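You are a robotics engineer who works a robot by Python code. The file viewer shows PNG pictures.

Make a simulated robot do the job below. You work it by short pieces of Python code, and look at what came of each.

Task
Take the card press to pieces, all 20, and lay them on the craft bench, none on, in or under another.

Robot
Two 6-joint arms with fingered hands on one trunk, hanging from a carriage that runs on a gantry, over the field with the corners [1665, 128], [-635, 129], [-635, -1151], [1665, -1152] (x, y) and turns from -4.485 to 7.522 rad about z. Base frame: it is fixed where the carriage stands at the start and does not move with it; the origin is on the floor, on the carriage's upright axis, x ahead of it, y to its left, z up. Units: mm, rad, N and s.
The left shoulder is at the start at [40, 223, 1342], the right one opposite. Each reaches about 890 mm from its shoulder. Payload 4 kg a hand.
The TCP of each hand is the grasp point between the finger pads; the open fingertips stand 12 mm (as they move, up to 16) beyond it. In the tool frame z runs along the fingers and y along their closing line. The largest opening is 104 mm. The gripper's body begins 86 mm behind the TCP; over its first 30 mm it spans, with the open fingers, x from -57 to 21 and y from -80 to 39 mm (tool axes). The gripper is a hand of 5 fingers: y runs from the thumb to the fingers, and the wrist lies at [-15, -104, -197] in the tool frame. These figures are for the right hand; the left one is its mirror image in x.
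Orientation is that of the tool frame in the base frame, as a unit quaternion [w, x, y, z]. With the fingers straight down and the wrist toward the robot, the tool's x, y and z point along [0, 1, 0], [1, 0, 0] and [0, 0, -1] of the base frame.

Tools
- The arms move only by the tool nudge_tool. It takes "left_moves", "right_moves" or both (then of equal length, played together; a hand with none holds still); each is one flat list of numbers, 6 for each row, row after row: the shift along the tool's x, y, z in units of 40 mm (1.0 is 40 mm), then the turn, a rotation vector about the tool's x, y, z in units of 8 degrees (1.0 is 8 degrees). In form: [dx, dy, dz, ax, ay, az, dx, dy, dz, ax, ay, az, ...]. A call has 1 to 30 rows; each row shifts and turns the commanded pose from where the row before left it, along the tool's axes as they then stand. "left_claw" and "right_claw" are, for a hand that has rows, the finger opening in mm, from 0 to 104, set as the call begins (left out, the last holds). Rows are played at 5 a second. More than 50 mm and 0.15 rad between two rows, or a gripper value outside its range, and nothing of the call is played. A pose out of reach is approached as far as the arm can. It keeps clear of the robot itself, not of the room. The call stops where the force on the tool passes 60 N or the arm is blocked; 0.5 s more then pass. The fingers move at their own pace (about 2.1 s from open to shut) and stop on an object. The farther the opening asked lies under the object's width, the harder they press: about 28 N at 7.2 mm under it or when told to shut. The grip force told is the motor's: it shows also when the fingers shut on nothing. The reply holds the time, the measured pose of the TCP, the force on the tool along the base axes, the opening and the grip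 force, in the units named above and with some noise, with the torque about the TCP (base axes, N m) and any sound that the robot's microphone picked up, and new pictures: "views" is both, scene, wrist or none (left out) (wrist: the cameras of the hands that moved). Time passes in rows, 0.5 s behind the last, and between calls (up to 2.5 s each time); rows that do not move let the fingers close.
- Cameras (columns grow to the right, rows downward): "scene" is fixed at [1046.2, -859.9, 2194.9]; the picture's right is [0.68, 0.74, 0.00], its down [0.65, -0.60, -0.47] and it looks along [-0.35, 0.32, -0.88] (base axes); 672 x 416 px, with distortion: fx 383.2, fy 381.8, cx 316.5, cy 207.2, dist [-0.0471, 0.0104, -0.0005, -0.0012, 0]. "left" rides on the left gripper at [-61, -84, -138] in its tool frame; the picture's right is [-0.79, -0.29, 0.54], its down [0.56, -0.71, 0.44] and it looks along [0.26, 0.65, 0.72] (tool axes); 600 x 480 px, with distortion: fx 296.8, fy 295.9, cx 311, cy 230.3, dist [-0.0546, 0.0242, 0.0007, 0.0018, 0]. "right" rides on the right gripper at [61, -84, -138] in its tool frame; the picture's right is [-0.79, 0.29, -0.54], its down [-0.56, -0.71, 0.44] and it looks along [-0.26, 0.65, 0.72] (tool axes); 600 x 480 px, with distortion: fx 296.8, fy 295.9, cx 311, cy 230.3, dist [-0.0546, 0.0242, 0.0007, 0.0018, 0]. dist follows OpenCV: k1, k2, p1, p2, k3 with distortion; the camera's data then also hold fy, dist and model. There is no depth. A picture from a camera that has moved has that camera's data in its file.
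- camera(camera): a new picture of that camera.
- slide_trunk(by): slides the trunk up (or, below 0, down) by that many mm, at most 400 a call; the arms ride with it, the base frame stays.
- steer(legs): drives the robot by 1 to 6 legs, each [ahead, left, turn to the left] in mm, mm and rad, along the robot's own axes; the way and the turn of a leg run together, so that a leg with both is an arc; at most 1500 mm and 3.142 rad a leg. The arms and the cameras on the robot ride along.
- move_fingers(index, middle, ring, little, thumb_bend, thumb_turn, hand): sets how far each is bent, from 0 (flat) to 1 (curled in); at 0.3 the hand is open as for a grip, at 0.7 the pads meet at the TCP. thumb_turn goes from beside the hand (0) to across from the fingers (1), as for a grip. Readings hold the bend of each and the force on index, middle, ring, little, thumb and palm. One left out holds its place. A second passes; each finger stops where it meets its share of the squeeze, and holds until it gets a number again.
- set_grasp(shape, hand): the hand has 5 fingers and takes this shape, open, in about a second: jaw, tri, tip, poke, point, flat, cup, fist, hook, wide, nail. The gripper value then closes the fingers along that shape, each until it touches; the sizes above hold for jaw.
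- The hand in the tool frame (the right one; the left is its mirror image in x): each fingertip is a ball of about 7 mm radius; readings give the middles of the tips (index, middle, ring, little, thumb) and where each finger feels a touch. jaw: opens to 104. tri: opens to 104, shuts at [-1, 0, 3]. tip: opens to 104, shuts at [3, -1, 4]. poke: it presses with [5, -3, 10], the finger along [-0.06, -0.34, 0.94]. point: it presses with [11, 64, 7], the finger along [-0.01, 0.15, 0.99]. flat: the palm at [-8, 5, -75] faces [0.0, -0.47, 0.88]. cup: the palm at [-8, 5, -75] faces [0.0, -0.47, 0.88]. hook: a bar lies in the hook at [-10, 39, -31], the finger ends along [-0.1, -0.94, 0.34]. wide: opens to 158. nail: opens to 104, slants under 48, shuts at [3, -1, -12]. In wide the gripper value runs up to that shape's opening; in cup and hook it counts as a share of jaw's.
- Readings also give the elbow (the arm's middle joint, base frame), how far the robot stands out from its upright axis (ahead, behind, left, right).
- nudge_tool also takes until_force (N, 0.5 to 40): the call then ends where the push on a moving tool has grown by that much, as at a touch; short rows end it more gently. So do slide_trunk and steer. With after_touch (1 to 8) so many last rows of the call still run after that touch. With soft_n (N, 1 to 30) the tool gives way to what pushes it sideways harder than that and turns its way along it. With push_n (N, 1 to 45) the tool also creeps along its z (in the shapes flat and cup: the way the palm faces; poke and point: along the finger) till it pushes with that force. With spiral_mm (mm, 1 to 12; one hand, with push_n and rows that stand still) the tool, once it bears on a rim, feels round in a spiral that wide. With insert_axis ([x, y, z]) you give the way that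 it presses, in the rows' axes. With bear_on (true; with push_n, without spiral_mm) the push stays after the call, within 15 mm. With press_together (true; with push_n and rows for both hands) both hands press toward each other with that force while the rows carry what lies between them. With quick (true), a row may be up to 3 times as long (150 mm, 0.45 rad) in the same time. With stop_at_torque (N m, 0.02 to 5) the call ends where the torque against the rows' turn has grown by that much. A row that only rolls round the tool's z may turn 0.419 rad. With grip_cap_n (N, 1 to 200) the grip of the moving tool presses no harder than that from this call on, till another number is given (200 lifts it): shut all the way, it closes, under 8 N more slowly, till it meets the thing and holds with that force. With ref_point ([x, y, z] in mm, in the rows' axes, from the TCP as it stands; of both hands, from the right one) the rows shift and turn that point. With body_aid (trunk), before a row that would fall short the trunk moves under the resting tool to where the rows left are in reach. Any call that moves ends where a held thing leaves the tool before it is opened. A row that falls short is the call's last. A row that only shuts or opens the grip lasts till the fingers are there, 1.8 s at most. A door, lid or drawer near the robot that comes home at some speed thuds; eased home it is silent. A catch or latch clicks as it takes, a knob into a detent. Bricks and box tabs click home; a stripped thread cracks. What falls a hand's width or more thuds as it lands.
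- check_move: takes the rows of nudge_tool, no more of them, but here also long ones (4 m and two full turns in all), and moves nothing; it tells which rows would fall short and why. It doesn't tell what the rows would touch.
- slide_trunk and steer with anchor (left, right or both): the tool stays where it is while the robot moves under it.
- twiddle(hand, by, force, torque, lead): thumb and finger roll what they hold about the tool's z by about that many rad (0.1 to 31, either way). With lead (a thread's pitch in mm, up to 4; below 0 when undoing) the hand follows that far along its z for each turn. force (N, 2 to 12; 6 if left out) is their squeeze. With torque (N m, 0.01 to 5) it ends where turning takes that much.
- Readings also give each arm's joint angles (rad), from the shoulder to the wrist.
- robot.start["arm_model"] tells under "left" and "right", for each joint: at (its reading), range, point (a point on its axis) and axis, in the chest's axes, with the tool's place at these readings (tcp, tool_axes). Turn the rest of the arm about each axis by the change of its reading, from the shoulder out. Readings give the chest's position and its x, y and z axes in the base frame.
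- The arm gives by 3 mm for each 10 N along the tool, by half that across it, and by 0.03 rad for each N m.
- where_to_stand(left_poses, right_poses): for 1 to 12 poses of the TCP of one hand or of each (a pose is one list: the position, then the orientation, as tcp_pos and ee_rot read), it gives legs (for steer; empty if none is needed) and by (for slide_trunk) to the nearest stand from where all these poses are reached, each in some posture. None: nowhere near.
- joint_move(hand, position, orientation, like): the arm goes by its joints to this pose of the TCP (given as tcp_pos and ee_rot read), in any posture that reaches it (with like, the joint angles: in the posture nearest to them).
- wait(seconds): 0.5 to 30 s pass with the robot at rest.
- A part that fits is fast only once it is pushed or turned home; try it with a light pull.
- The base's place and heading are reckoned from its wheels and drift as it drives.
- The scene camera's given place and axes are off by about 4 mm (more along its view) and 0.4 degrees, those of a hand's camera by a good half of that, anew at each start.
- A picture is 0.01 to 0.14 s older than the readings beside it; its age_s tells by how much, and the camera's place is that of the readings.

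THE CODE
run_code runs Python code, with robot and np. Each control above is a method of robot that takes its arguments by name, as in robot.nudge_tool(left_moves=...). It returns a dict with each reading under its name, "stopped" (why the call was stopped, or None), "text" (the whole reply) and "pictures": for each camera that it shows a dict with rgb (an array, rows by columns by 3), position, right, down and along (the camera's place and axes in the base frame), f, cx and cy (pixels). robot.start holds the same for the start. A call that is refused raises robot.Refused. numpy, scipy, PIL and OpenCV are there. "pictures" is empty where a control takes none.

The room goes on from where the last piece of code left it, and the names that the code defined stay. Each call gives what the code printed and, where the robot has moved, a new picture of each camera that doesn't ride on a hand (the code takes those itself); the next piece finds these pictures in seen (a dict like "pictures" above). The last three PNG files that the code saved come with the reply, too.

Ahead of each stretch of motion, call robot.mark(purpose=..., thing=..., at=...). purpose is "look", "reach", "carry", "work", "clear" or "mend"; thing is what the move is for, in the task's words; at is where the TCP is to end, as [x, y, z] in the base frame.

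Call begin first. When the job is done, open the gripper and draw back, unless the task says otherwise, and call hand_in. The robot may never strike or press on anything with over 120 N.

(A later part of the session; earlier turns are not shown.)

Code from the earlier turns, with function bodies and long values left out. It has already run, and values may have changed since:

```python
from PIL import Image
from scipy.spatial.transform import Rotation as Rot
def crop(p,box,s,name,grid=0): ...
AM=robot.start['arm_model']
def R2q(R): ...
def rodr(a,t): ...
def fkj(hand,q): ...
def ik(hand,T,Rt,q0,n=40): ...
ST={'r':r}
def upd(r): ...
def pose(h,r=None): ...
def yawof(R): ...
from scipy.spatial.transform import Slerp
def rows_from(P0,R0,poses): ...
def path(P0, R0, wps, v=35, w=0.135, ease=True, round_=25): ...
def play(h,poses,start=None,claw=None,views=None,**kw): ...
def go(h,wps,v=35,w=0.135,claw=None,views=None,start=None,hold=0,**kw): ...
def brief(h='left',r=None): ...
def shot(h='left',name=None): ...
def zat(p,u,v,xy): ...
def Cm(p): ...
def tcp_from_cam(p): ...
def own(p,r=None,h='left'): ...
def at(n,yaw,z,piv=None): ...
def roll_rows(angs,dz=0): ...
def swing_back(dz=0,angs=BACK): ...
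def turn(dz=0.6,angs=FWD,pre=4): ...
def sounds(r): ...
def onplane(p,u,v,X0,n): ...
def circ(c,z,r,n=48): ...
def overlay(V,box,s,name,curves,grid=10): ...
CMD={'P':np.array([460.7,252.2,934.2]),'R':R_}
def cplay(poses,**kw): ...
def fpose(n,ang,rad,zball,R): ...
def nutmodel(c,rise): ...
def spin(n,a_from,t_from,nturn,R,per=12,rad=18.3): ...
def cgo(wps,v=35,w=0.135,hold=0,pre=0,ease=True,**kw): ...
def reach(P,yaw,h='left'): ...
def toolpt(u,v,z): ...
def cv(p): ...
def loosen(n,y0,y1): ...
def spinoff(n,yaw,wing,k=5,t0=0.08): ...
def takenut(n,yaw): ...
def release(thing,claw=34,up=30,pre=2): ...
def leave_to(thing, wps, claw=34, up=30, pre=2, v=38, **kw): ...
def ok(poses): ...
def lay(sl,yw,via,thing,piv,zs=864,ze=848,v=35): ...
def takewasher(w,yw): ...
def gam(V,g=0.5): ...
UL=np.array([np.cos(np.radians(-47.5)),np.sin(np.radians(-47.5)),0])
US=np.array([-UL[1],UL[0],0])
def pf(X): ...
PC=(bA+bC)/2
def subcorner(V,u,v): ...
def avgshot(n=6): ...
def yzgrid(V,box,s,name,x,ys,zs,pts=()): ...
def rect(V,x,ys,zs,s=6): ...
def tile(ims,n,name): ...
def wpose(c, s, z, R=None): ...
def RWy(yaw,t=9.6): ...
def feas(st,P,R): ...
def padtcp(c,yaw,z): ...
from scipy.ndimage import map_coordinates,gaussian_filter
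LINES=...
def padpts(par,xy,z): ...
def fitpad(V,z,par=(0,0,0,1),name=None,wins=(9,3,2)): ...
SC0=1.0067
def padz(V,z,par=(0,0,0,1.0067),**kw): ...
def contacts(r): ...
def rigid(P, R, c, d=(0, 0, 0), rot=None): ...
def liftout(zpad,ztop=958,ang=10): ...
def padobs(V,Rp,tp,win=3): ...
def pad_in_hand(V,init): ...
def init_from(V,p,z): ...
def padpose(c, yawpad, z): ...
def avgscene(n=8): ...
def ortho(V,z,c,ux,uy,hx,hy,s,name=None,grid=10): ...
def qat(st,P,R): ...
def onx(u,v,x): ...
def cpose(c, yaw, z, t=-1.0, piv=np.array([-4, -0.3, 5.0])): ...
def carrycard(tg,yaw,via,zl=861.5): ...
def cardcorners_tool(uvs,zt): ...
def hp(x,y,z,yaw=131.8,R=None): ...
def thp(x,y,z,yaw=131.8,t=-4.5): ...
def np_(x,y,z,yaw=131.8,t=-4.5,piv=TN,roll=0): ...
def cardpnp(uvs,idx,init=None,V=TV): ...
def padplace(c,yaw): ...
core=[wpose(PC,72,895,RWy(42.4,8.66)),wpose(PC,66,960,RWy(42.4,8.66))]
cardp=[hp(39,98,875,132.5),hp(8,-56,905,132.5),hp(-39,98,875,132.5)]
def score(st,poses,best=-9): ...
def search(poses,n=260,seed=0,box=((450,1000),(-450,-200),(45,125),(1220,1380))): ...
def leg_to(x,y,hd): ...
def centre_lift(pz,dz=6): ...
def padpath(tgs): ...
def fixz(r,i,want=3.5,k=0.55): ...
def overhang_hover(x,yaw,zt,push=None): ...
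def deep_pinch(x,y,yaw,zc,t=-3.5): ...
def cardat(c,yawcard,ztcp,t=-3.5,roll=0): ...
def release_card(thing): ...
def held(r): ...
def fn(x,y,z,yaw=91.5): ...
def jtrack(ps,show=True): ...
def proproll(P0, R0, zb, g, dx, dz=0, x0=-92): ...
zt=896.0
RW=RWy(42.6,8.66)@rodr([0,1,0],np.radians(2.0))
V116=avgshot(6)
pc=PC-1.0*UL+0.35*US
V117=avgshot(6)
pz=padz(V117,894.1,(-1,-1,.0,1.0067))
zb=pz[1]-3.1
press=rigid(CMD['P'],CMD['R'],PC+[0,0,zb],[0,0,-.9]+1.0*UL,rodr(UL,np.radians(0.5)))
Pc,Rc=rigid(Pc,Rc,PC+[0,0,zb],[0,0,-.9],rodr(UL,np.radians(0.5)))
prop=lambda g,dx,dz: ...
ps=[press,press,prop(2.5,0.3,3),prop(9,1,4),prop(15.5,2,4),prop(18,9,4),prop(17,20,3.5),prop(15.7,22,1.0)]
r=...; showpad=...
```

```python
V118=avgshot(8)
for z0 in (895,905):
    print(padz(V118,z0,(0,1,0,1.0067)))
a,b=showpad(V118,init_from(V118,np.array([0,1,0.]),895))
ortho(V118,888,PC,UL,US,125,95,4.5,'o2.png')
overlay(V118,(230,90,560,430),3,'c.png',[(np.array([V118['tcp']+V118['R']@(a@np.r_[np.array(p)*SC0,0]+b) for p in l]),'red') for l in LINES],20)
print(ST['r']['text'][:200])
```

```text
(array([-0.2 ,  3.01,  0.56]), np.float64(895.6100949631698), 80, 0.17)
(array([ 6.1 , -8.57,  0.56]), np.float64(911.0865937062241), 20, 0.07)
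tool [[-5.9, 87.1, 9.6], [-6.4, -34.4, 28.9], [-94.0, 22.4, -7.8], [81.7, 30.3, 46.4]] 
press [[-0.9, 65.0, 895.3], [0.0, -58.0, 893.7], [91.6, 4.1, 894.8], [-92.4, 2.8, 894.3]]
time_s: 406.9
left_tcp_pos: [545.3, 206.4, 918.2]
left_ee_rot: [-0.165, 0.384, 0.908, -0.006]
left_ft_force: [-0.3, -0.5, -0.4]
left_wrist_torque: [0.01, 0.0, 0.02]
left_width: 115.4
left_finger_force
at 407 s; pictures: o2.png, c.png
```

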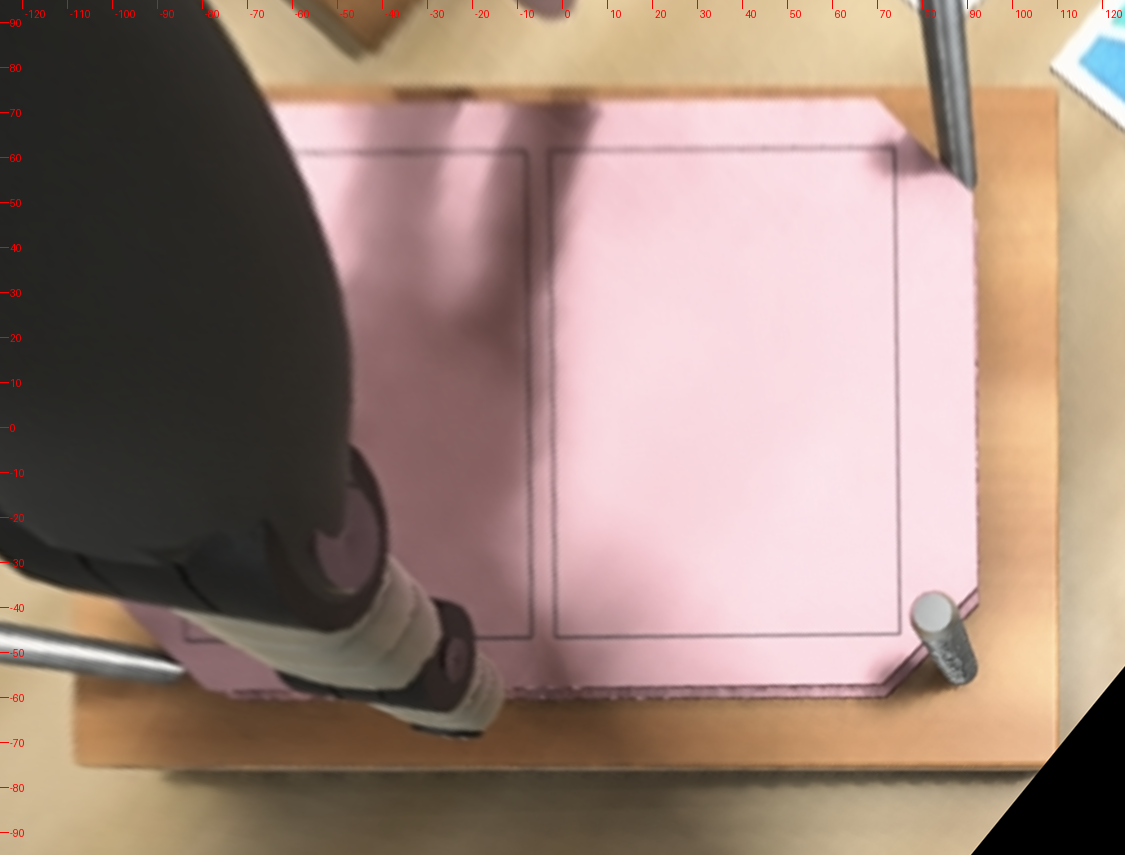

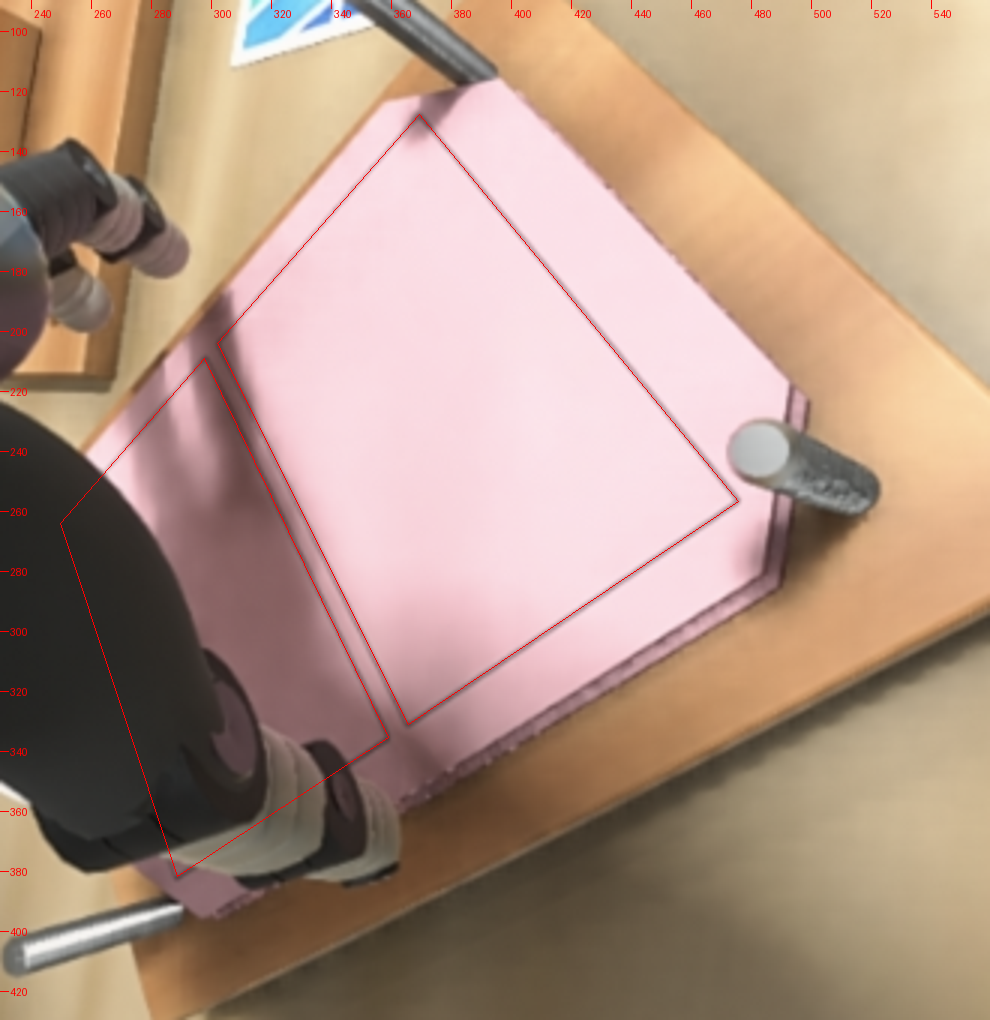

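```python
RW=RWy(42.6,8.66)@rodr([0,1,0],np.radians(2.0));pc=PC+0.5*UL+0.2*US
robot.mark(purpose='mend',thing='third pad',at=[float(v) for v in wpose(pc,66,895,RW)[0]])
r=cgo([wpose(pc,75.5,910,RW)],v=20,w=.12,grip_cap_n=200)
r=upd(robot.move_fingers(thumb_bend=.30,hand='left'));print(r['left_fingertips'],r['left_finger forces'])
V119=avgshot(8);pz=padz(V119,895,(0,3,.01,1.0067));print(pz)
def basefit(V,z,name=None):
    # the base's top outline: offsets of its four edges in the flattened view
    s=4.;im=ortho(V,z,PC,UL,US,125,95,s).astype(float);sat=gaussian_filter((im[...,0]-im[...,2])/(im[...,0]+1),1.0);lum=gaussian_filter(im[...,1],1.0)
    def edge(prof,xs,c):
        m=np.abs(xs-c)<5;g=np.abs(np.gradient(prof));i=np.where(m)[0][np.argmax(g[m])];w=g[i-3:i+4];return float((xs[i-3:i+4]*w).sum()/w.sum())
    xs=np.arange(-125,125,1/s);ys=np.arange(95,-95,-1/s);L=lambda a,b,v:(v>a)&(v<b)
    f=im[...,1]
    return dict(right=edge(gaussian_filter(f[L(-30,30,ys)].mean(0),1),xs,109),top=edge(gaussian_filter(f[:,L(95,106,xs)].mean(1),1),ys,75),bot=edge(gaussian_filter(f[:,L(20,100,xs)].mean(1),1),ys,-75))
print(basefit(V119,pz[1]-7));ortho(V119,pz[1]-7,PC,UL,US,125,95,4.5,'o2.png')
```

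```text
[[-14.0, 83.9, -15.5], [10.5, 85.6, -16.2], [25.3, -17.1, -48.3], [40.7, -16.6, -54.1], [-3.1, -59.8, 0.8]] [0.0, 0.1, 0.1, 0.0, 0.0, 0.0]
(array([0.75, 3.3 , 0.21]), np.float64(896.3248965501815), 95, 0.21)
{'right': 109.32625128957696, 'top': 75.51822700031089, 'bot': -74.62682455821407}
at 409 s; pictures: scene, o2.png
```

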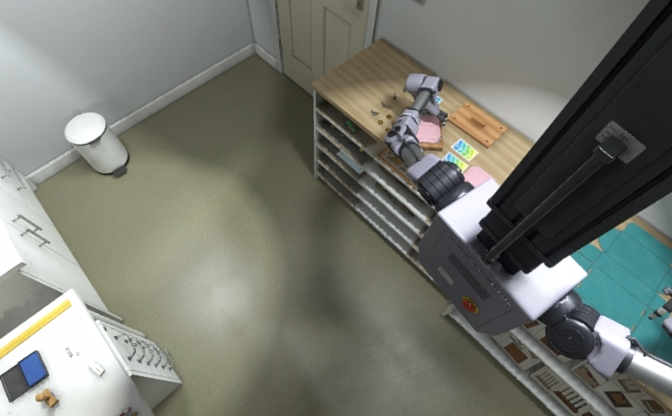

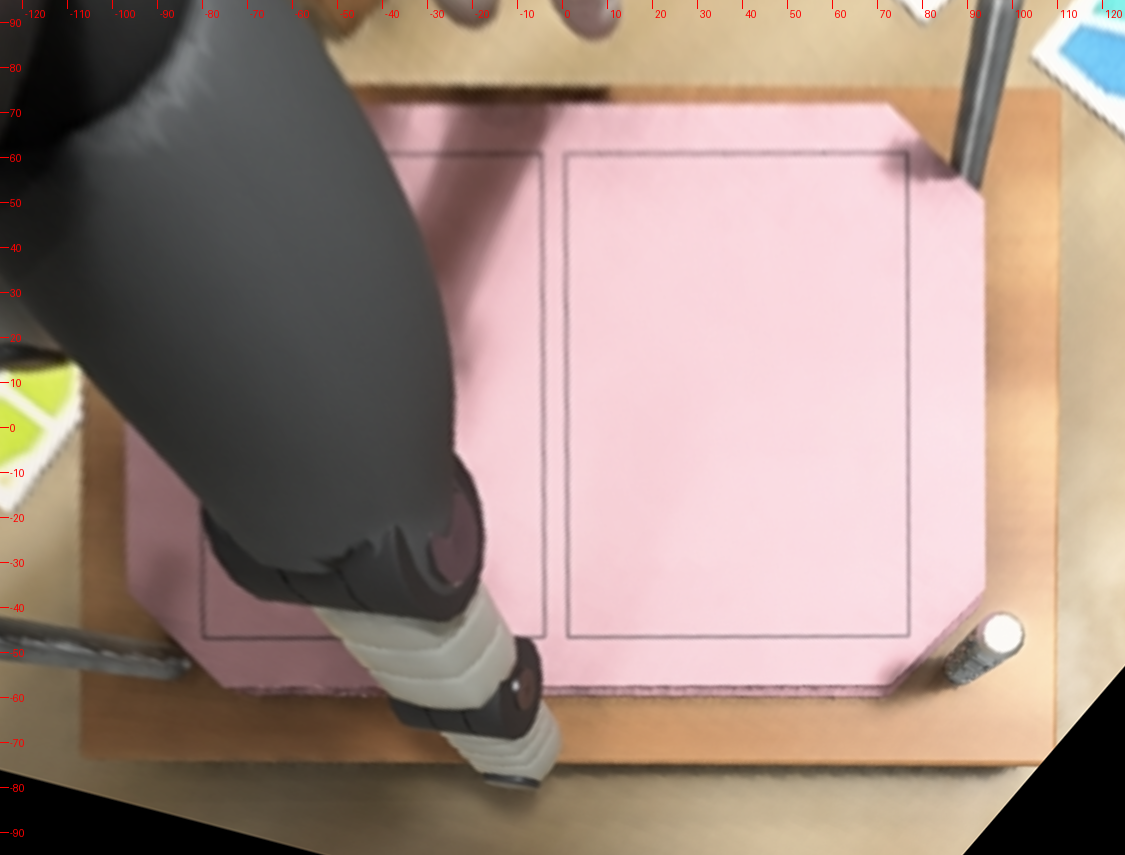

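```python
FC=np.array([1.4,0.5,-0.25]);zt=pz[1];pc=PC+1.0*UL+0.5*US
RW=RWy(42.4,8.66)@rodr([0,1,0],np.radians(2.0))
r=cplay([wpose(pc,s,zt+dz,RW) for s,dz in [(75,8),(73.5,3.5),(71,1.4),(68,0.3),(65.5,-.3)]],grip_cap_n=3.6);print(r['left_finger forces'],r.get('left_touch'))
V120=avgshot(4);pz=padz(V120,zt,(0,-1,.0,1.0067));print(pz)
dzz=float(np.clip(pz[1]-(zt-.3)-0.1,-2,0)) if max(r['left_finger forces'][:2])<.5 else 0
if dzz<-.3: r=cplay([(CMD['P']+[0,0,dzz],CMD['R'])]);print(dzz,r['left_finger forces'],r.get('left_touch'))
r=upd(robot.move_fingers(thumb_bend=.56,hand='left'));print(r['left_finger forces'],r['left_fingertips'],r.get('left_touch'),contacts(r))
V121=avgshot(6);pz=padz(V121,zt,(0,0,.0,1.0067));print(pz,basefit(V121,pz[1]-7))
Rp,tp=showpad(V121,init_from(V121,pz[0],pz[1]))
```

```text
[0.8, 0.0, 0.0, 0.0, 0.1, 0.1] [[-13.8, 80.5, -13.6], None, None, None, None]
(array([-0.46, -2.33, -0.25]), np.float64(894.89806993991), 90, 0.21)
[0.8, 0.1, 0.0, 0.1, 0.2, 0.0] [[-14.4, 84.5, -17.7], [10.5, 85.6, -16.2], [25.3, -17.1, -48.3], [40.7, -16.6, -54.1], [0.2, -50.1, 3.5]] [[-14.2, 80.9, -13.1], None, None, None, None] [('idx', -4.0, 0.8)]
(array([-0.93, -1.91, -0.85]), np.float64(894.811944037361), 96, 0.22) {'right': 109.50968666343307, 'top': 76.75502639857771, 'bot': -76.02463106437385}
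tool [[-0.9, 79.5, -15.4], [-0.0, -41.7, 5.6], [-92.4, 17.7, -7.7], [91.5, 20.1, -2.1]] 
press [[0.0, 59.7, 896.1], [-1.9, -63.2, 893.7], [91.1, -3.1, 894.7], [-92.9, -0.3, 895.1]]
at 412 s; pictures: scene
```

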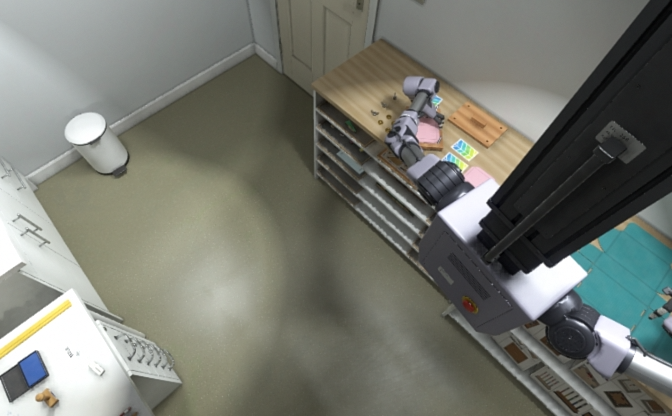

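```python
zb=pz[1]-3.1
p1=rigid(CMD['P'],CMD['R'],PC+66*US+[0,0,zb],[0,0,-1.5]+0.6*US,rodr(UL,np.radians(0.35)))
r=cplay([p1,p1]);print(r['left_finger forces'],r['left_fingertips'],r.get('left_touch'),contacts(r),r['left_mean force'])
V122=avgshot(6);pz=padz(V122,pz[1],(0,-1,.0,1.0067));print(pz)
Rp,tp=showpad(V122,init_from(V122,pz[0],pz[1]))
```

```text
Traceback (most recent call last):
  File "code171", line 3, in <module>
    r=cplay([p1,p1]);print(r['left_finger forces'],r['left_fingertips'],r.get('left_touch'),contacts(r),r['left_mean force'])
                                                                                                        ~^^^^^^^^^^^^^^^^^^^
KeyError: 'left_mean force'
at 413 s; pictures: scene
```

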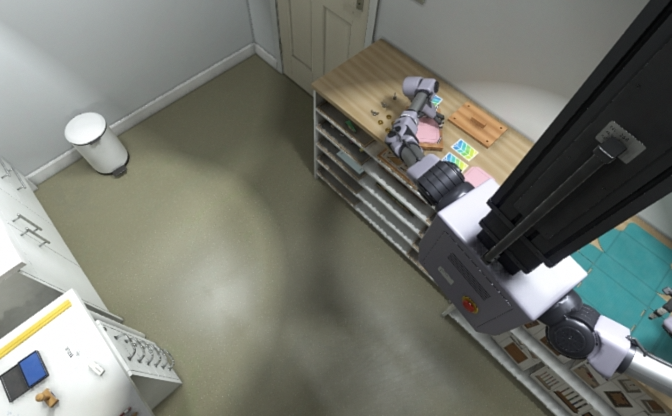

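```python
print(r['left_finger forces'],r['left_fingertips'],r.get('left_touch'),contacts(r),r['left_ft_force'])
V122=avgshot(6);pz=padz(V122,pz[1],(0,-1,.0,1.0067));print(pz)
Rp,tp=showpad(V122,init_from(V122,pz[0],pz[1]));crop(V122,(220,120,400,440),3.2,'c.png',10)
```

```text
[0.8, 0.1, 0.0, 0.0, 0.4, 0.0] [[-14.4, 84.5, -17.7], [10.5, 85.6, -16.2], [25.3, -17.1, -48.3], [40.7, -16.6, -54.1], [1.3, -51.9, 3.3]] [[-13.8, 81.0, -11.9], None, None, None, [1.3, -48.5, 9.5]] [('idx', -5.2, 0.8), ('thb', -6.6, 0.4)] [1.4, 0.3, 1.3]
(array([-0.62, -1.93, -0.92]), np.float64(894.5893468564266), 95, 0.2)
tool [[-1.2, 78.8, -16.0], [-0.1, -42.6, 3.5], [-92.6, 16.8, -9.2], [91.3, 19.4, -3.4]] 
press [[0.3, 59.8, 895.3], [-1.7, -63.2, 893.6], [91.3, -3.2, 894.3], [-92.7, -0.2, 894.6]]
at 413 s; pictures: c.png
```

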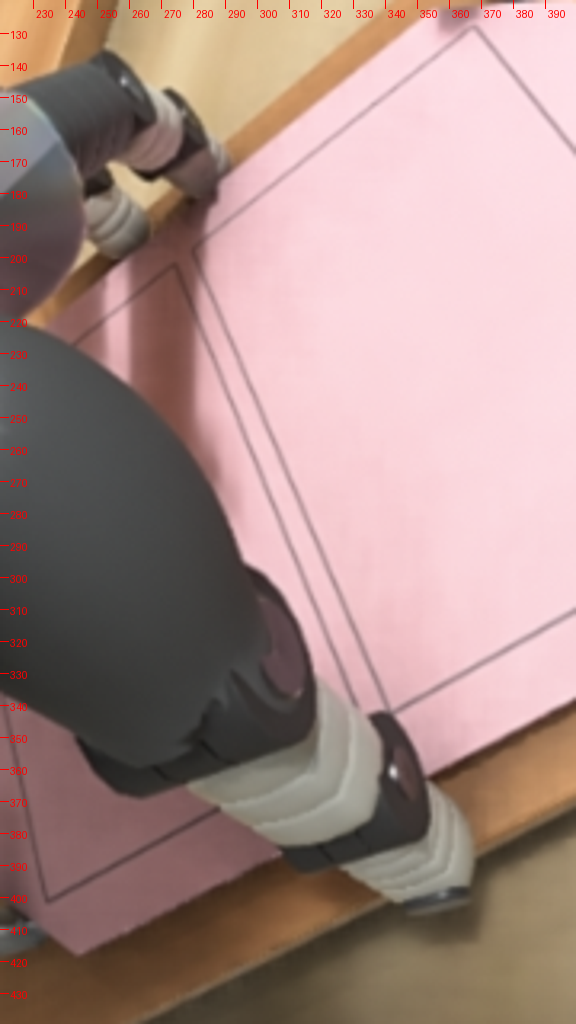

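```python
r=upd(robot.move_fingers(thumb_bend=.58,hand='left'));print(r['left_finger forces'],r['left_fingertips'],r.get('left_touch'),contacts(r),r['left_ft_force'])
V123=avgshot(6);pz=padz(V123,pz[1],(0,-1,.0,1.0067));print(pz,basefit(V123,pz[1]-7))
Rp,tp=showpad(V123,init_from(V123,pz[0],pz[1]))
```

```text
[1.3, 0.7, 0.0, 0.0, 1.8, 0.0] [[-14.4, 84.5, -17.7], [10.5, 85.6, -16.2], [25.3, -17.1, -48.3], [40.7, -16.6, -54.1], [1.0, -49.9, 4.3]] [[-14.7, 80.5, -14.7], [7.1, 87.7, -11.3], None, None, [0.5, -44.4, 6.8]] [('idx', -2.4, 1.3), ('mid', -5.3, 0.7), ('thb', -3.3, 1.8)] [0.2, -0.1, 1.7]
(array([-1.2 , -0.97, -1.44]), np.float64(894.4903764797596), 96, 0.21) {'right': 109.80582978519352, 'top': 76.72660544925023, 'bot': -76.16719781164099}
tool [[-1.3, 79.7, -16.2], [0.9, -41.7, 3.5], [-92.1, 16.9, -9.2], [91.8, 21.1, -3.6]] 
press [[0.4, 60.6, 895.4], [-2.7, -62.3, 893.5], [90.8, -3.2, 894.3], [-93.1, 1.5, 894.6]]
at 414 s; pictures: scene
```

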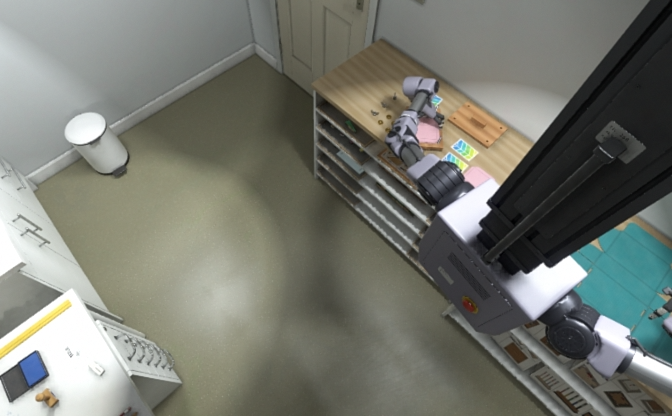

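```python
FC=np.array([1.0,0.3,-0.25])
r=cplay([centre_lift(pz,0)],grip_cap_n=5)
r=upd(robot.move_fingers(thumb_bend=.60,hand='left'));print(r['left_finger forces'],r['left_fingertips'],r.get('left_touch'),contacts(r),r['left_ft_force'])
V124=avgshot(6);pz=padz(V124,pz[1],(1,1,.0,1.0067));print(pz,basefit(V124,pz[1]-7))
Rp,tp=showpad(V124,init_from(V124,pz[0],pz[1]))
```

```text
[0.4, 1.4, 0.0, 0.0, 0.8, 0.0] [[-14.4, 83.8, -16.6], [10.5, 85.6, -16.2], [25.3, -17.1, -48.3], [40.7, -16.6, -54.1], [5.7, -51.5, 2.9]] [[-13.1, 77.6, -15.4], [5.8, 89.9, -9.7], None, None, [4.0, -47.0, 6.4]] [('idx', -0.2, 0.4), ('mid', -7.2, 1.4), ('thb', -4.2, 0.8)] [-0.2, -0.6, 2.7]
(array([-0.98, -0.46, -2.01]), np.float64(895.1225517081249), 97, 0.21) {'right': 109.74438870157825, 'top': 75.98261544878348, 'bot': -75.93799244094566}
tool [[-1.1, 78.9, -16.3], [4.9, -42.4, 3.1], [-89.9, 13.3, -9.1], [93.7, 23.2, -4.2]] 
press [[1.2, 61.1, 895.6], [-3.2, -61.8, 894.1], [90.9, -3.6, 894.8], [-93.0, 3.0, 894.9]]
at 415 s; pictures: scene
```

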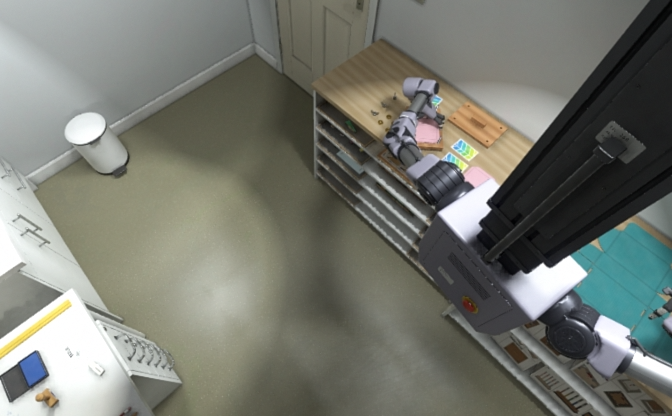

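```python
V124=avgshot(12);ortho(V124,pz[1]-3.9,PC,UL,US,125,95,4.5,'o2.png');crop(V124,(300,270,520,430),5,'c.png',10)
print(r['left_bend'],r['left_finger_force'],r['text'][:120],[pf(CMD['P']+CMD['R']@np.array(r['left_fingertips'][i])).round(1) for i in (0,1,4)],yawof(CMD['R']))
```

```text
[0.12, 0.14, 0.92, 0.92, 0.32, 1.0] 1.2 time_s: 415.3
left_tcp_pos: [545.9, 207.1, 890.9]
left_ee_rot: [-0.044, 0.393, 0.916, -0.058]
left_ft_force: [-0.2, -0.6 [array([ 14.3,  66.2, 894.7]), array([-10.6,  67.6, 894.9]), array([ -3.8, -70.8, 895.6])] 43.58950317777426
at 415 s; pictures: o2.png, c.png
```

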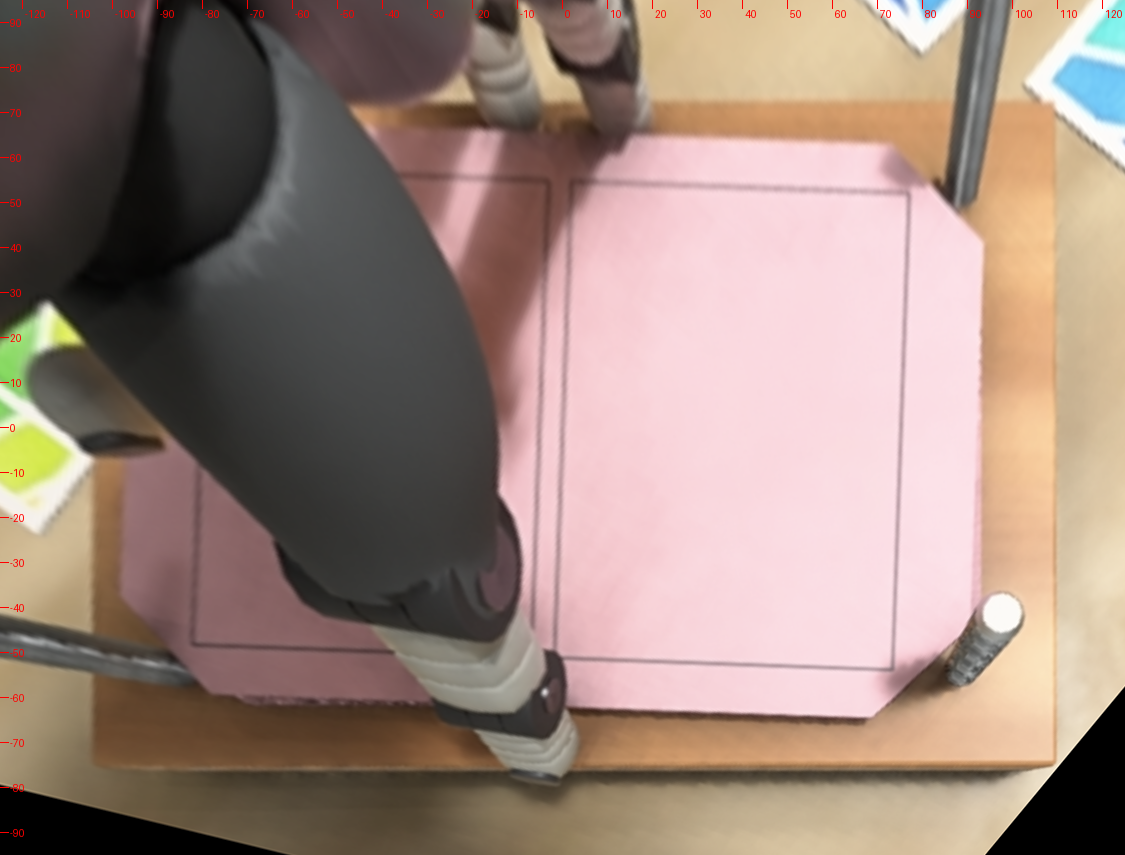

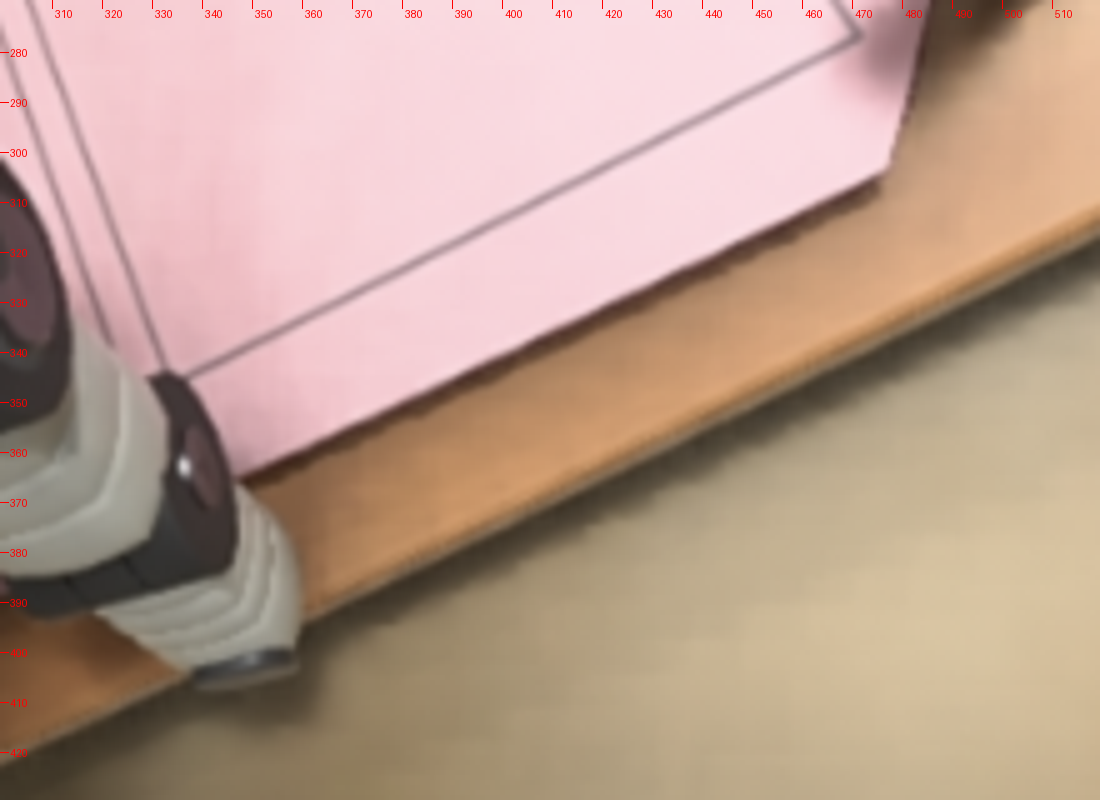

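```python
RW=RWy(42.3,9.25)@rodr([0,1,0],np.radians(2.0));pc=PC+0.5*UL+0.3*US
r=cplay([wpose(pc,64.3,894.9,RW)]*1);print(r['left_finger forces'],r['left_fingertips'],r.get('left_touch'))
r=upd(robot.move_fingers(thumb_bend=.56,hand='left'));print(r['left_finger forces'],r['left_finger_force'],r['left_fingertips'],r.get('left_touch'),contacts(r),r['left_ft_force'])
V125=avgshot(6);pz=padz(V125,pz[1],(0,-1,-.01,1.0067));print(pz,basefit(V125,pz[1]-7))
Rp,tp=showpad(V125,init_from(V125,pz[0],pz[1]))
```

```text
STOPPED: stopped in row 1 (left hand): the held thing left the tool; the commanded pose is now the measured one
[0.5, 0.9, 0.1, 0.0, 0.1, 0.0] [[-14.4, 83.8, -16.6], [10.5, 85.6, -16.2], [25.3, -17.1, -48.3], [40.7, -16.6, -54.1], [1.8, -51.4, 4.4]] [[-13.7, 79.5, -12.7], [7.3, 87.0, -9.8], None, None, None]
[1.7, 1.6, 0.0, 0.1, 3.7, 0.0] 3.7 [[-13.7, 84.9, -17.2], [9.7, 87.2, -15.9], [25.3, -17.1, -48.3], [40.7, -16.6, -54.1], [1.1, -47.8, 3.7]] [[-14.0, 79.5, -15.0], [9.1, 80.7, -13.7], None, None, [-0.1, -41.4, 4.8]] [('idx', -1.3, 1.7), ('mid', -1.1, 1.6), ('thb', -2.2, 3.7)] [-0.7, -0.4, 0.6]
(array([-1.57, -0.41, -3.37]), np.float64(895.2555896177789), 92, 0.19) {'right': 110.21251753043778, 'top': 76.68388530370083, 'bot': -75.50439948782086}
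tool [[-2.2, 80.7, -15.9], [4.0, -40.2, 5.9], [-91.0, 15.2, -7.1], [92.7, 25.4, -2.9]] 
press [[2.0, 61.1, 896.0], [-5.2, -61.6, 894.2], [90.3, -5.7, 895.0], [-93.4, 5.2, 895.3]]
at 417 s; pictures: scene
```

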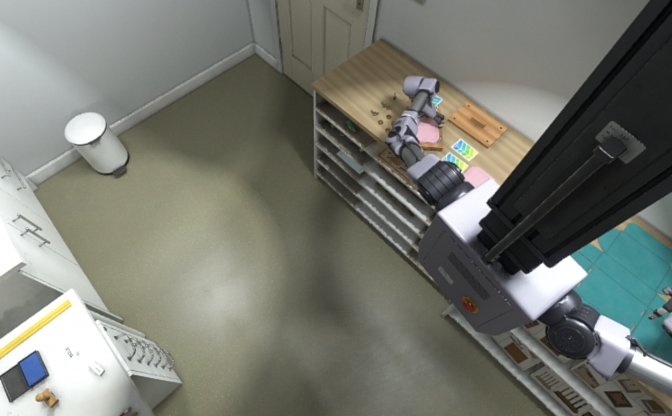

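```python
FC=np.array([1.2,0.6,-0.25]);zt=pz[1]
Pc,Rc=centre_lift(pz,0)
Pc,Rc=rigid(Pc,Rc,PC+66*US+[0,0,zt],[0,0,-.4],rodr(UL,np.radians(0.45)))
def mv(PR,dy,dz,rot=0,about=0,z0=0):
    # shift along US and up, after turning by rot degrees about the line US=about (positive: far side up)
    return rigid(*PR,PC+about*US+[0,0,z0],dy*US+[0,0,dz],rodr(UL,np.radians(rot)))
B=(Pc,Rc);L=12;a=np.degrees(7/130)
D=mv(B,0,0,-a,-61,zt)
ps=[B,B,mv(B,0.5,4),mv(B,3,L-1),mv(B,7.4,L),mv(D,7.4,L),mv(D,7.4,L),mv(D,3,L),mv(D,0,L)]
robot.mark(purpose='work',thing='third pad',at=[float(v) for v in ps[-1][0]])
r=cplay(ps);print(r['left_finger forces'],r['left_fingertips'],r.get('left_touch'),contacts(r),r['left_ft_force'])
V126=avgshot(4);pz=padz(V126,zt+L,(1,1,0,1.0067));print(pz)
Rp,tp=showpad(V126,init_from(V126,pz[0],pz[1]));Image.fromarray(V126['rgb']).resize((1200,960),Image.BICUBIC).save('l.png')
```

```text
STOPPED: stopped in row 6 (left hand): the held thing left the tool; the commanded pose is now the measured one
[0.0, 0.0, 0.0, 0.1, 0.1, 0.1] [[-13.9, 83.7, -16.3], [9.9, 84.7, -15.8], [25.3, -17.1, -48.3], [40.7, -16.6, -54.1], [-1.1, -38.1, 5.1]] None [] [0.3, 0.4, -0.1]
(array([-4.42,  3.23, -1.  ]), np.float64(913.5932985260845), 29, 0.26)
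tool [[21.4, 62.2, -35.6], [24.3, -29.9, 45.9], [-68.9, 10.2, 1.7], [114.6, 22.1, 8.7]] 
press [[-22.2, 51.7, 930.3], [-22.3, -52.1, 864.3], [69.7, -0.9, 898.2], [-114.3, 0.5, 896.4]]
at 419 s; pictures: scene, l.png
```

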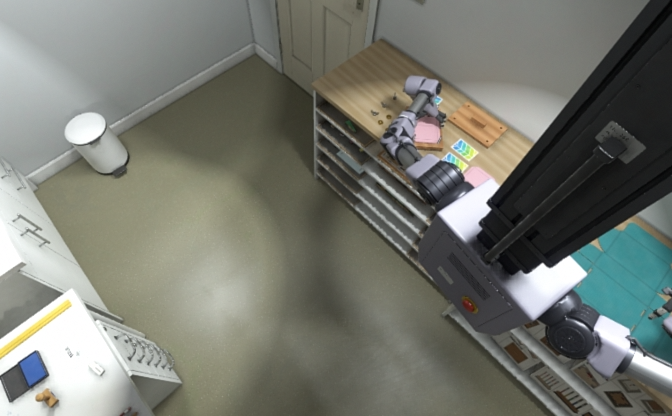

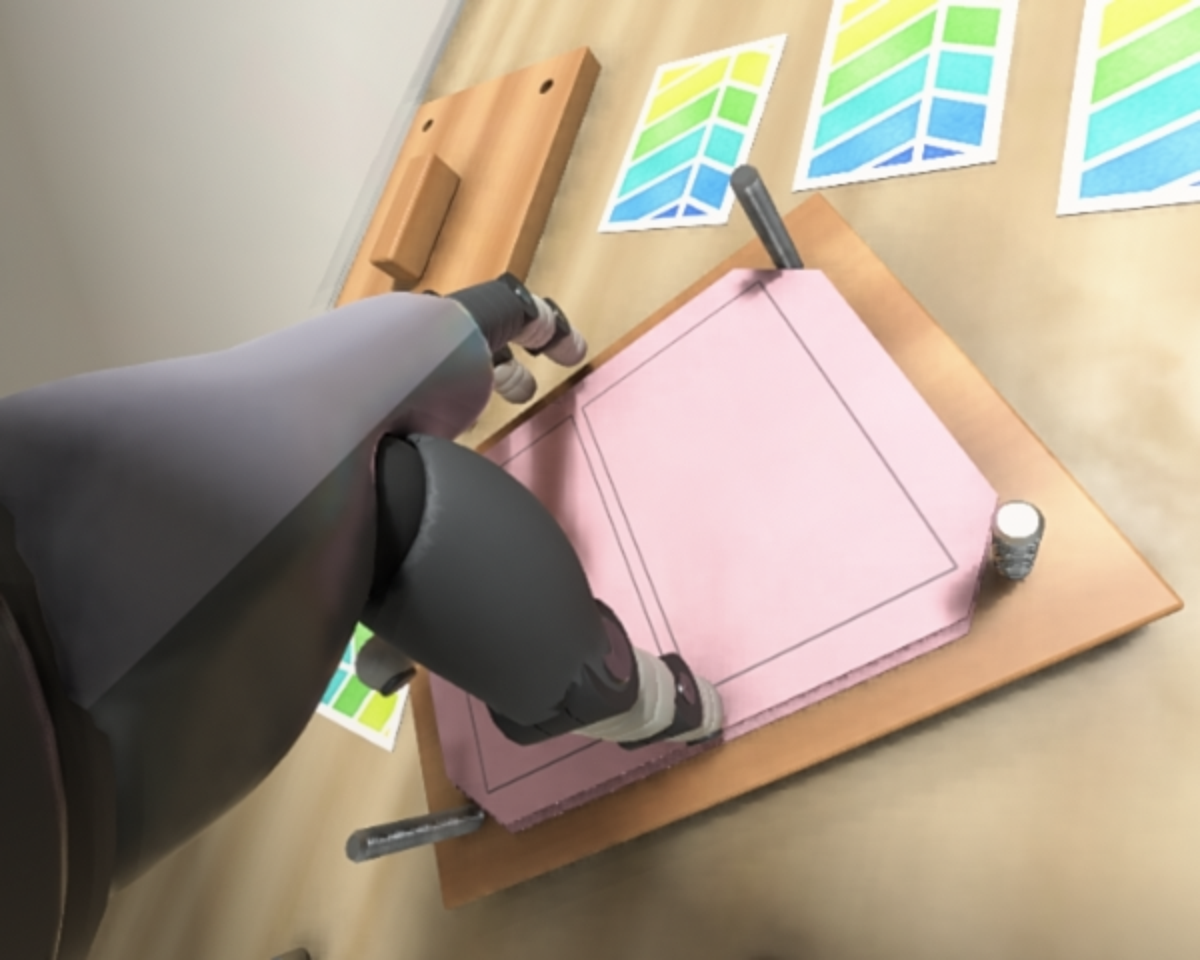

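```python
print(padz(V126,895,(1,3,.03,1.0067)))
print(AM['right']['range'],ST['r']['right_joint angles'],ST['r']['right_tcp_pos'],yawof(pose('right')[1]))
print('wide DIP',[onx(274,152,x).tolist() for x in (-20,-21,-22)],'PIP',[onx(257,143.5,x).tolist() for x in (-21,-22,-23)])
RT=np.array([11,63,0.])
def rpose(x,y,z,yaw=132.5,t=-3):
    R=RWy(yaw,t);return PC+x*UL+y*US+[0,0,z]-R@RT,R
def pq(P,R): return [float(v) for v in P]+[float(v) for v in R2q(R)]
lp=[wpose(PC,68,896,RWy(42.4,8.66)),wpose(PC,66,960,RWy(42.4,8.66))]
rp=[rpose(95,0,896),rpose(92,0,932),rpose(130,0,950)]
w=robot.where_to_stand(left_poses=[pq(*p) for p in lp],right_poses=[pq(*p) for p in rp]);print(w['text'][:400])
```

```text
(array([ 0.42,  3.61, -0.31]), np.float64(896.3410468093837), 97, 0.25)
[[-1.15192, 2.96706], [-0.40143, 2.56563], [0.0, 0.0], [0.03491, 2.51327], [-2.86234, 2.86234], [-2.00713, 2.00713], [-3.00197, 3.00197]] [-0.557, 1.988, 0.0, 2.201, 0.649, -0.574, 1.447] [1555.6, 70.7, 1088.7] 80.82474869642131
wide DIP [[-20.0, 86.3, -33.8], [-21.0, 82.1, -36.4], [-22.0, 77.9, -39.0]] PIP [[-21.0, 67.9, -56.4], [-22.0, 64.1, -58.4], [-23.0, 60.3, -60.5]]
legs: [[0.0, 525.0, 0.0]]
by: 0.0
at 419 s; pictures: scene
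```

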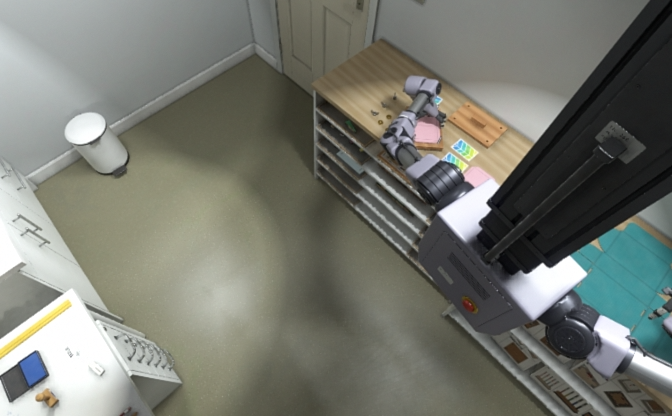

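```python
def rpose(x,y,z,yaw=132.5,t=-7):
    R=RWy(yaw,t);return PC+x*UL+y*US+[0,0,z]-R@RT,R
QR=np.array(ST['r']['right_joint angles'],float)
def rq(st,P,R,q0=None):
    x,y,hd,z=st;C=rodr([0,0,1],np.radians(hd));c=np.array([x,y,z])
    q=QR.copy() if q0 is None else q0
    t0_,R0_=fkj('right',q)[:2];T1=C.T@(np.array(P)-c);R1=C.T@R
    sl=Slerp([0,1],Rot.from_matrix([R0_,R1]));e=0;worst=9
    for u in np.linspace(0,1,7)[1:]:
        q,e=ik('right',t0_+(T1-t0_)*u,sl(u).as_matrix(),q,20)
        if e>1: return q,-1
        worst=min(worst,2.5-q[1],q[0]+1.1,2.45-q[3],q[3]-.45,1.95-abs(q[5]),abs(q[5])-.15,2.8-abs(q[4]),2.95-abs(q[6]))
    return q,worst
rp=[rpose(95,0,896),rpose(92,0,932)]
for st in [(579,-263,80.7,1342),(600,-330,80,1342),(500,-350,65,1342),(650,-400,85,1342),(560,-400,70,1342),(450,-380,60,1342),(700,-380,95,1342)]:
    q,m=rq(st,*rp[0]);print(st,q.round(2),round(float(m),2),'| left',[round(float(feas(st,P,R)),2) for P,R in core+cardp],'| places',[round(float(feas(st,*padplace((235,y),yw_))),2) for y in (135,280,420) for yw_ in (60,90)])
```

```text
(579, -263, 80.7, 1342) [-1.15  2.57  0.    2.09 -0.7  -0.75  2.88] -1.0 | left [-1.0, -1.0, -1.0, -1.0, -1.0] | places [0.13, 0.42, 0.53, 0.63, 0.62, 0.67]
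(600, -330, 80, 1342) [-1.06  2.57  0.    2.02 -0.67 -0.55  2.95] -1.0 | left [0.1, -0.1, -1.0, -1.0, -1.0] | places [0.24, 0.42, 0.58, 0.67, -1.0, 0.07]
(500, -350, 65, 1342) [-1.07  2.57  0.    1.89 -0.93 -0.49  3.  ] -1.0 | left [0.19, -0.0, -1.0, -1.0, 0.04] | places [-0.09, 0.31, 0.35, 0.49, 0.49, 0.64]
(650, -400, 85, 1342) [-1.07  2.57  0.    1.94 -0.64 -0.53  3.  ] -1.0 | left [0.19, 0.18, -1.0, -0.07, -1.0] | places [0.5, 0.59, 0.14, 0.55, -1.0, -1.0]
(560, -400, 70, 1342) [-0.94  2.57  0.    1.95 -0.68 -0.35  2.97] -1.0 | left [0.29, 0.29, -0.03, 0.01, -0.15] | places [0.11, 0.3, 0.48, 0.56, -1.0, -1.0]
(450, -380, 60, 1342) [-0.94  2.57  0.    1.87 -0.96 -0.3   3.  ] -1.0 | left [0.23, 0.05, -1.0, -0.04, -1.0] | places [0.07, 0.42, 0.36, 0.51, 0.41, 0.59]
(700, -380, 95, 1342) [-1.06  2.57  0.    2.01 -0.51 -0.57  2.93] -1.0 | left [0.1, 0.08, -1.0, -1.0, -1.0] | places [0.57, 0.66, -1.0, 0.07, -1.0, -1.0]
at 419 s; pictures: none, as the robot has not moved
```

```python
MM=np.diag([1.,-1,1]);MX=np.diag([-1.,1,1])
def mirq(st,P,R):
    x,y,hd,z=st;C=rodr([0,0,1],np.radians(hd));c=np.array([x,y,z])
    return ik('left',MM@C.T@(np.array(P)-c),MM@C.T@R@MX,np.array([0.4,0.3,0,1.4,0.4,-1.3,-0.4]),30)
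def feasR(st,P,R):
    q,e=mirq(st,P,R)
    if e>1: return -1
    lo=-0.15 if q[3]>1.7 else -0.33
    return min(q[1]-lo,1.15-q[1],q[3]-0.35,1.95-abs(q[5]),abs(q[5])-0.2)
def search2(L,Rr,n=500,seed=0,box=((300,800),(-520,-200),(35,110),(1240,1420))):
    rg=np.random.default_rng(seed);best=(-2,None);lo=np.array([b[0] for b in box],float);hi=np.array([b[1] for b in box],float)
    for i in range(n):
        st=rg.uniform(lo,hi) if (i<n//2 or best[0]<-.9) else np.clip(np.array(best[1])+rg.normal(0,1,4)*[18,15,3,15],lo,hi)
        m=9
        for f,ps_ in ((feasR,Rr),(feas,L)):
            for P,R in ps_:
                m=min(m,f(st,P,R))
                if m<best[0]: break
        if m>best[0]: best=(m,st)
    return round(float(best[0]),2),np.round(best[1])
rolled=proproll(*wpose(PC,68,896,RWy(42.4,8.66)),892,8,0,0)
for nm,L in [('pinch',core+[rolled]),('pinch+places',core+[rolled,padplace((235,140),90),padplace((235,285),90)])]:
    for yw_,t_ in ((132.5,-7),(150,-7),(115,-7),(132.5,-30)):
        Rr=[rpose(95,0,896,yw_,t_),rpose(92,0,932,yw_,t_)]
        b=search2(L,Rr);print(nm,yw_,t_,b,mirq(b[1],*Rr[0])[0].round(2),qat(b[1],*core[0])[0],[round(float(feas(b[1],P,R)),2) for P,R in cardp])
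```

```text
pinch 132.5 -7 (0.12, array([ 376., -444.,   65., 1420.])) [ 0.8  -0.18  0.    0.56  0.63 -1.05 -1.31] [ 0.81 -0.19  0.    0.52  0.   -0.86 -0.29] [-1.0, -0.03, -1.0]
pinch 150 -7 (0.13, array([ 479., -448.,   73., 1420.])) [ 0.83 -0.18  0.    0.5   0.66 -1.14 -1.45] [ 0.74 -0.18  0.    0.68  0.09 -0.98 -0.48] [-1.0, -0.03, -1.0]
pinch 115 -7 (0.09, array([ 324., -429.,   62., 1420.])) [ 0.58 -0.21  0.    0.92  0.45 -1.02 -1.  ] [ 0.86 -0.22  0.    0.41 -0.07 -0.79 -0.17] [-1.0, -1.0, -1.0]
pinch 132.5 -30 (0.18, array([ 470., -463.,   70., 1420.])) [ 0.71 -0.12  0.    0.49  1.24 -0.9  -1.74] [ 0.77 -0.13  0.    0.63  0.12 -0.95 -0.46] [-1.0, 0.02, -1.0]
pinch+places 132.5 -7 (0.12, array([ 376., -444.,   65., 1420.])) [ 0.8  -0.18  0.    0.56  0.63 -1.05 -1.31] [ 0.81 -0.19  0.    0.52  0.   -0.86 -0.29] [-1.0, -0.03, -1.0]
pinch+places 150 -7 (0.13, array([ 479., -448.,   73., 1420.])) [ 0.83 -0.18  0.    0.5   0.66 -1.14 -1.45] [ 0.74 -0.18  0.    0.68  0.09 -0.98 -0.48] [-1.0, -0.03, -1.0]
pinch+places 115 -7 (0.09, array([ 324., -429.,   62., 1420.])) [ 0.58 -0.21  0.    0.92  0.45 -1.02 -1.  ] [ 0.86 -0.22  0.    0.41 -0.07 -0.79 -0.17] [-1.0, -1.0, -1.0]
pinch+places 132.5 -30 (0.18, array([ 470., -463.,   70., 1420.])) [ 0.71 -0.12  0.    0.49  1.24 -0.9  -1.74] [ 0.77 -0.13  0.    0.63  0.12 -0.95 -0.46] [-1.0, 0.02, -1.0]
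at 419 s; pictures: none, as the robot has not moved
```

```python
def marg(q,e):
    if e>1: return -1
    lo=-0.15 if q[3]>1.7 else -0.36
    return min(q[1]-lo,1.15-q[1],(q[3]-0.55)*.5,1.95-abs(q[5]),abs(q[5])-0.2)
def fL(st,P,R): return marg(*qat(st,P,R))
def fR(st,P,R): return marg(*mirq(st,P,R))
def search3(L,Rr,box,n=600,seed=0):
    rg=np.random.default_rng(seed);best=(-2,None);lo=np.array([b[0] for b in box],float);hi=np.array([b[1] for b in box],float)
    for i in range(n):
        st=rg.uniform(lo,hi) if (i<n//2 or best[0]<-.9) else np.clip(np.array(best[1])+rg.normal(0,1,4)*[15,12,2.5,15],lo,hi)
        m=9
        for f,ps_ in ((fR,Rr),(fL,L)):
            for P,R in ps_:
                m=min(m,f(st,P,R))
                if m<best[0]: break
        if m>best[0]: best=(m,st)
    return round(float(best[0]),2),np.round(best[1])
Lp=[proproll(*wpose(PC,70,896,RWy(42.4,8.66)),892,9,0,-14),proproll(*wpose(PC,66,896,RWy(42.4,8.66)),892,9,0,45)]
for zb_ in ((1342,1343),(1280,1440)):
  for yw_ in (132.5,145,155):
    Rr=[rpose(95,0,896,yw_),rpose(92,0,932,yw_)]
    b=search3(Lp,Rr,((300,750),(-520,-200),(40,105),zb_));st=b[1]
    print(yw_,b,mirq(st,*Rr[0])[0].round(2),qat(st,*Lp[0])[0],qat(st,*Lp[1])[0])
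    print('   cards',[(h,round(float(min(fL((st[0],st[1],h,st[3]),P,R) for P,R in cardp[:2]+[hp(10,98,875,132.5),hp(-114,0,905,132.5)])),2)) for h in (30,37,44,51,58)],
      'places',[round(float(fL(st,*padplace(c_,90))),2) for c_ in ((235,135),(235,280),(235,420))])
```

```text
132.5 (0.17, array([ 339., -427.,   62., 1343.])) [ 0.73 -0.19  0.    0.94  0.56 -1.34 -1.17] [ 0.74 -0.17  0.    0.93  0.14 -1.23 -0.23] [ 0.74 -0.19  0.    1.12  0.12 -1.41 -0.2 ]
   cards [(30, -0.17), (37, -1.0), (44, -1.0), (51, -1.0), (58, -1.0)] places [0.31, 0.42, -1.0]
145 (0.16, array([ 347., -384.,   60., 1343.])) [ 0.75 -0.19  0.    0.89  0.62 -1.49 -1.36] [ 0.56 -0.19  0.    1.24  0.09 -1.35 -0.2 ] [ 0.58 -0.21  0.    1.39  0.07 -1.52 -0.18]
   cards [(30, 0.04), (37, -0.1), (44, -1.0), (51, -1.0), (58, -1.0)] places [0.34, 0.54, 0.15]
155 (0.17, array([ 462., -431.,   73., 1343.])) [ 0.71 -0.17  0.    0.97  0.62 -1.5  -1.32] [ 0.7  -0.18  0.    1.01  0.21 -1.33 -0.42] [ 0.71 -0.19  0.    1.18  0.19 -1.5  -0.37]
   cards [(30, 0.01), (37, 0.1), (44, 0.05), (51, -0.14), (58, -1.0)] places [0.45, 0.33, -1.0]
132.5 (0.16, array([ 386., -389.,   65., 1440.])) [ 0.52 -0.18  0.    0.99  0.56 -1.19 -1.24] [ 0.59 -0.18  0.    0.88  0.16 -1.05 -0.34] [ 0.55 -0.2   0.    1.14  0.12 -1.26 -0.3 ]
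   cards [(30, -0.1), (37, -1.0), (44, -1.0), (51, -1.0), (58, -1.0)] places [0.31, 0.34, -1.0]
145 (0.17, array([ 431., -390.,   69., 1432.])) [ 0.56 -0.17  0.    0.95  0.61 -1.3  -1.36] [ 0.57 -0.18  0.    0.96  0.19 -1.12 -0.41] [ 0.53 -0.2   0.    1.19  0.15 -1.33 -0.36]
   cards [(30, 0.11), (37, -0.02), (44, -1.0), (51, -1.0), (58, -1.0)] places [0.37, 0.32, -1.0]
155 (0.17, array([ 492., -394.,   75., 1440.])) [ 0.57 -0.16  0.    0.91  0.62 -1.32 -1.43] [ 0.59 -0.17  0.    0.9   0.24 -1.13 -0.52] [ 0.55 -0.19  0.    1.15  0.2  -1.34 -0.47]
   cards [(30, 0.21), (37, 0.12), (44, 0.01), (51, -1.0), (58, -1.0)] places [0.54, 0.23, -1.0]
at 419 s; pictures: none, as the robot has not moved
```

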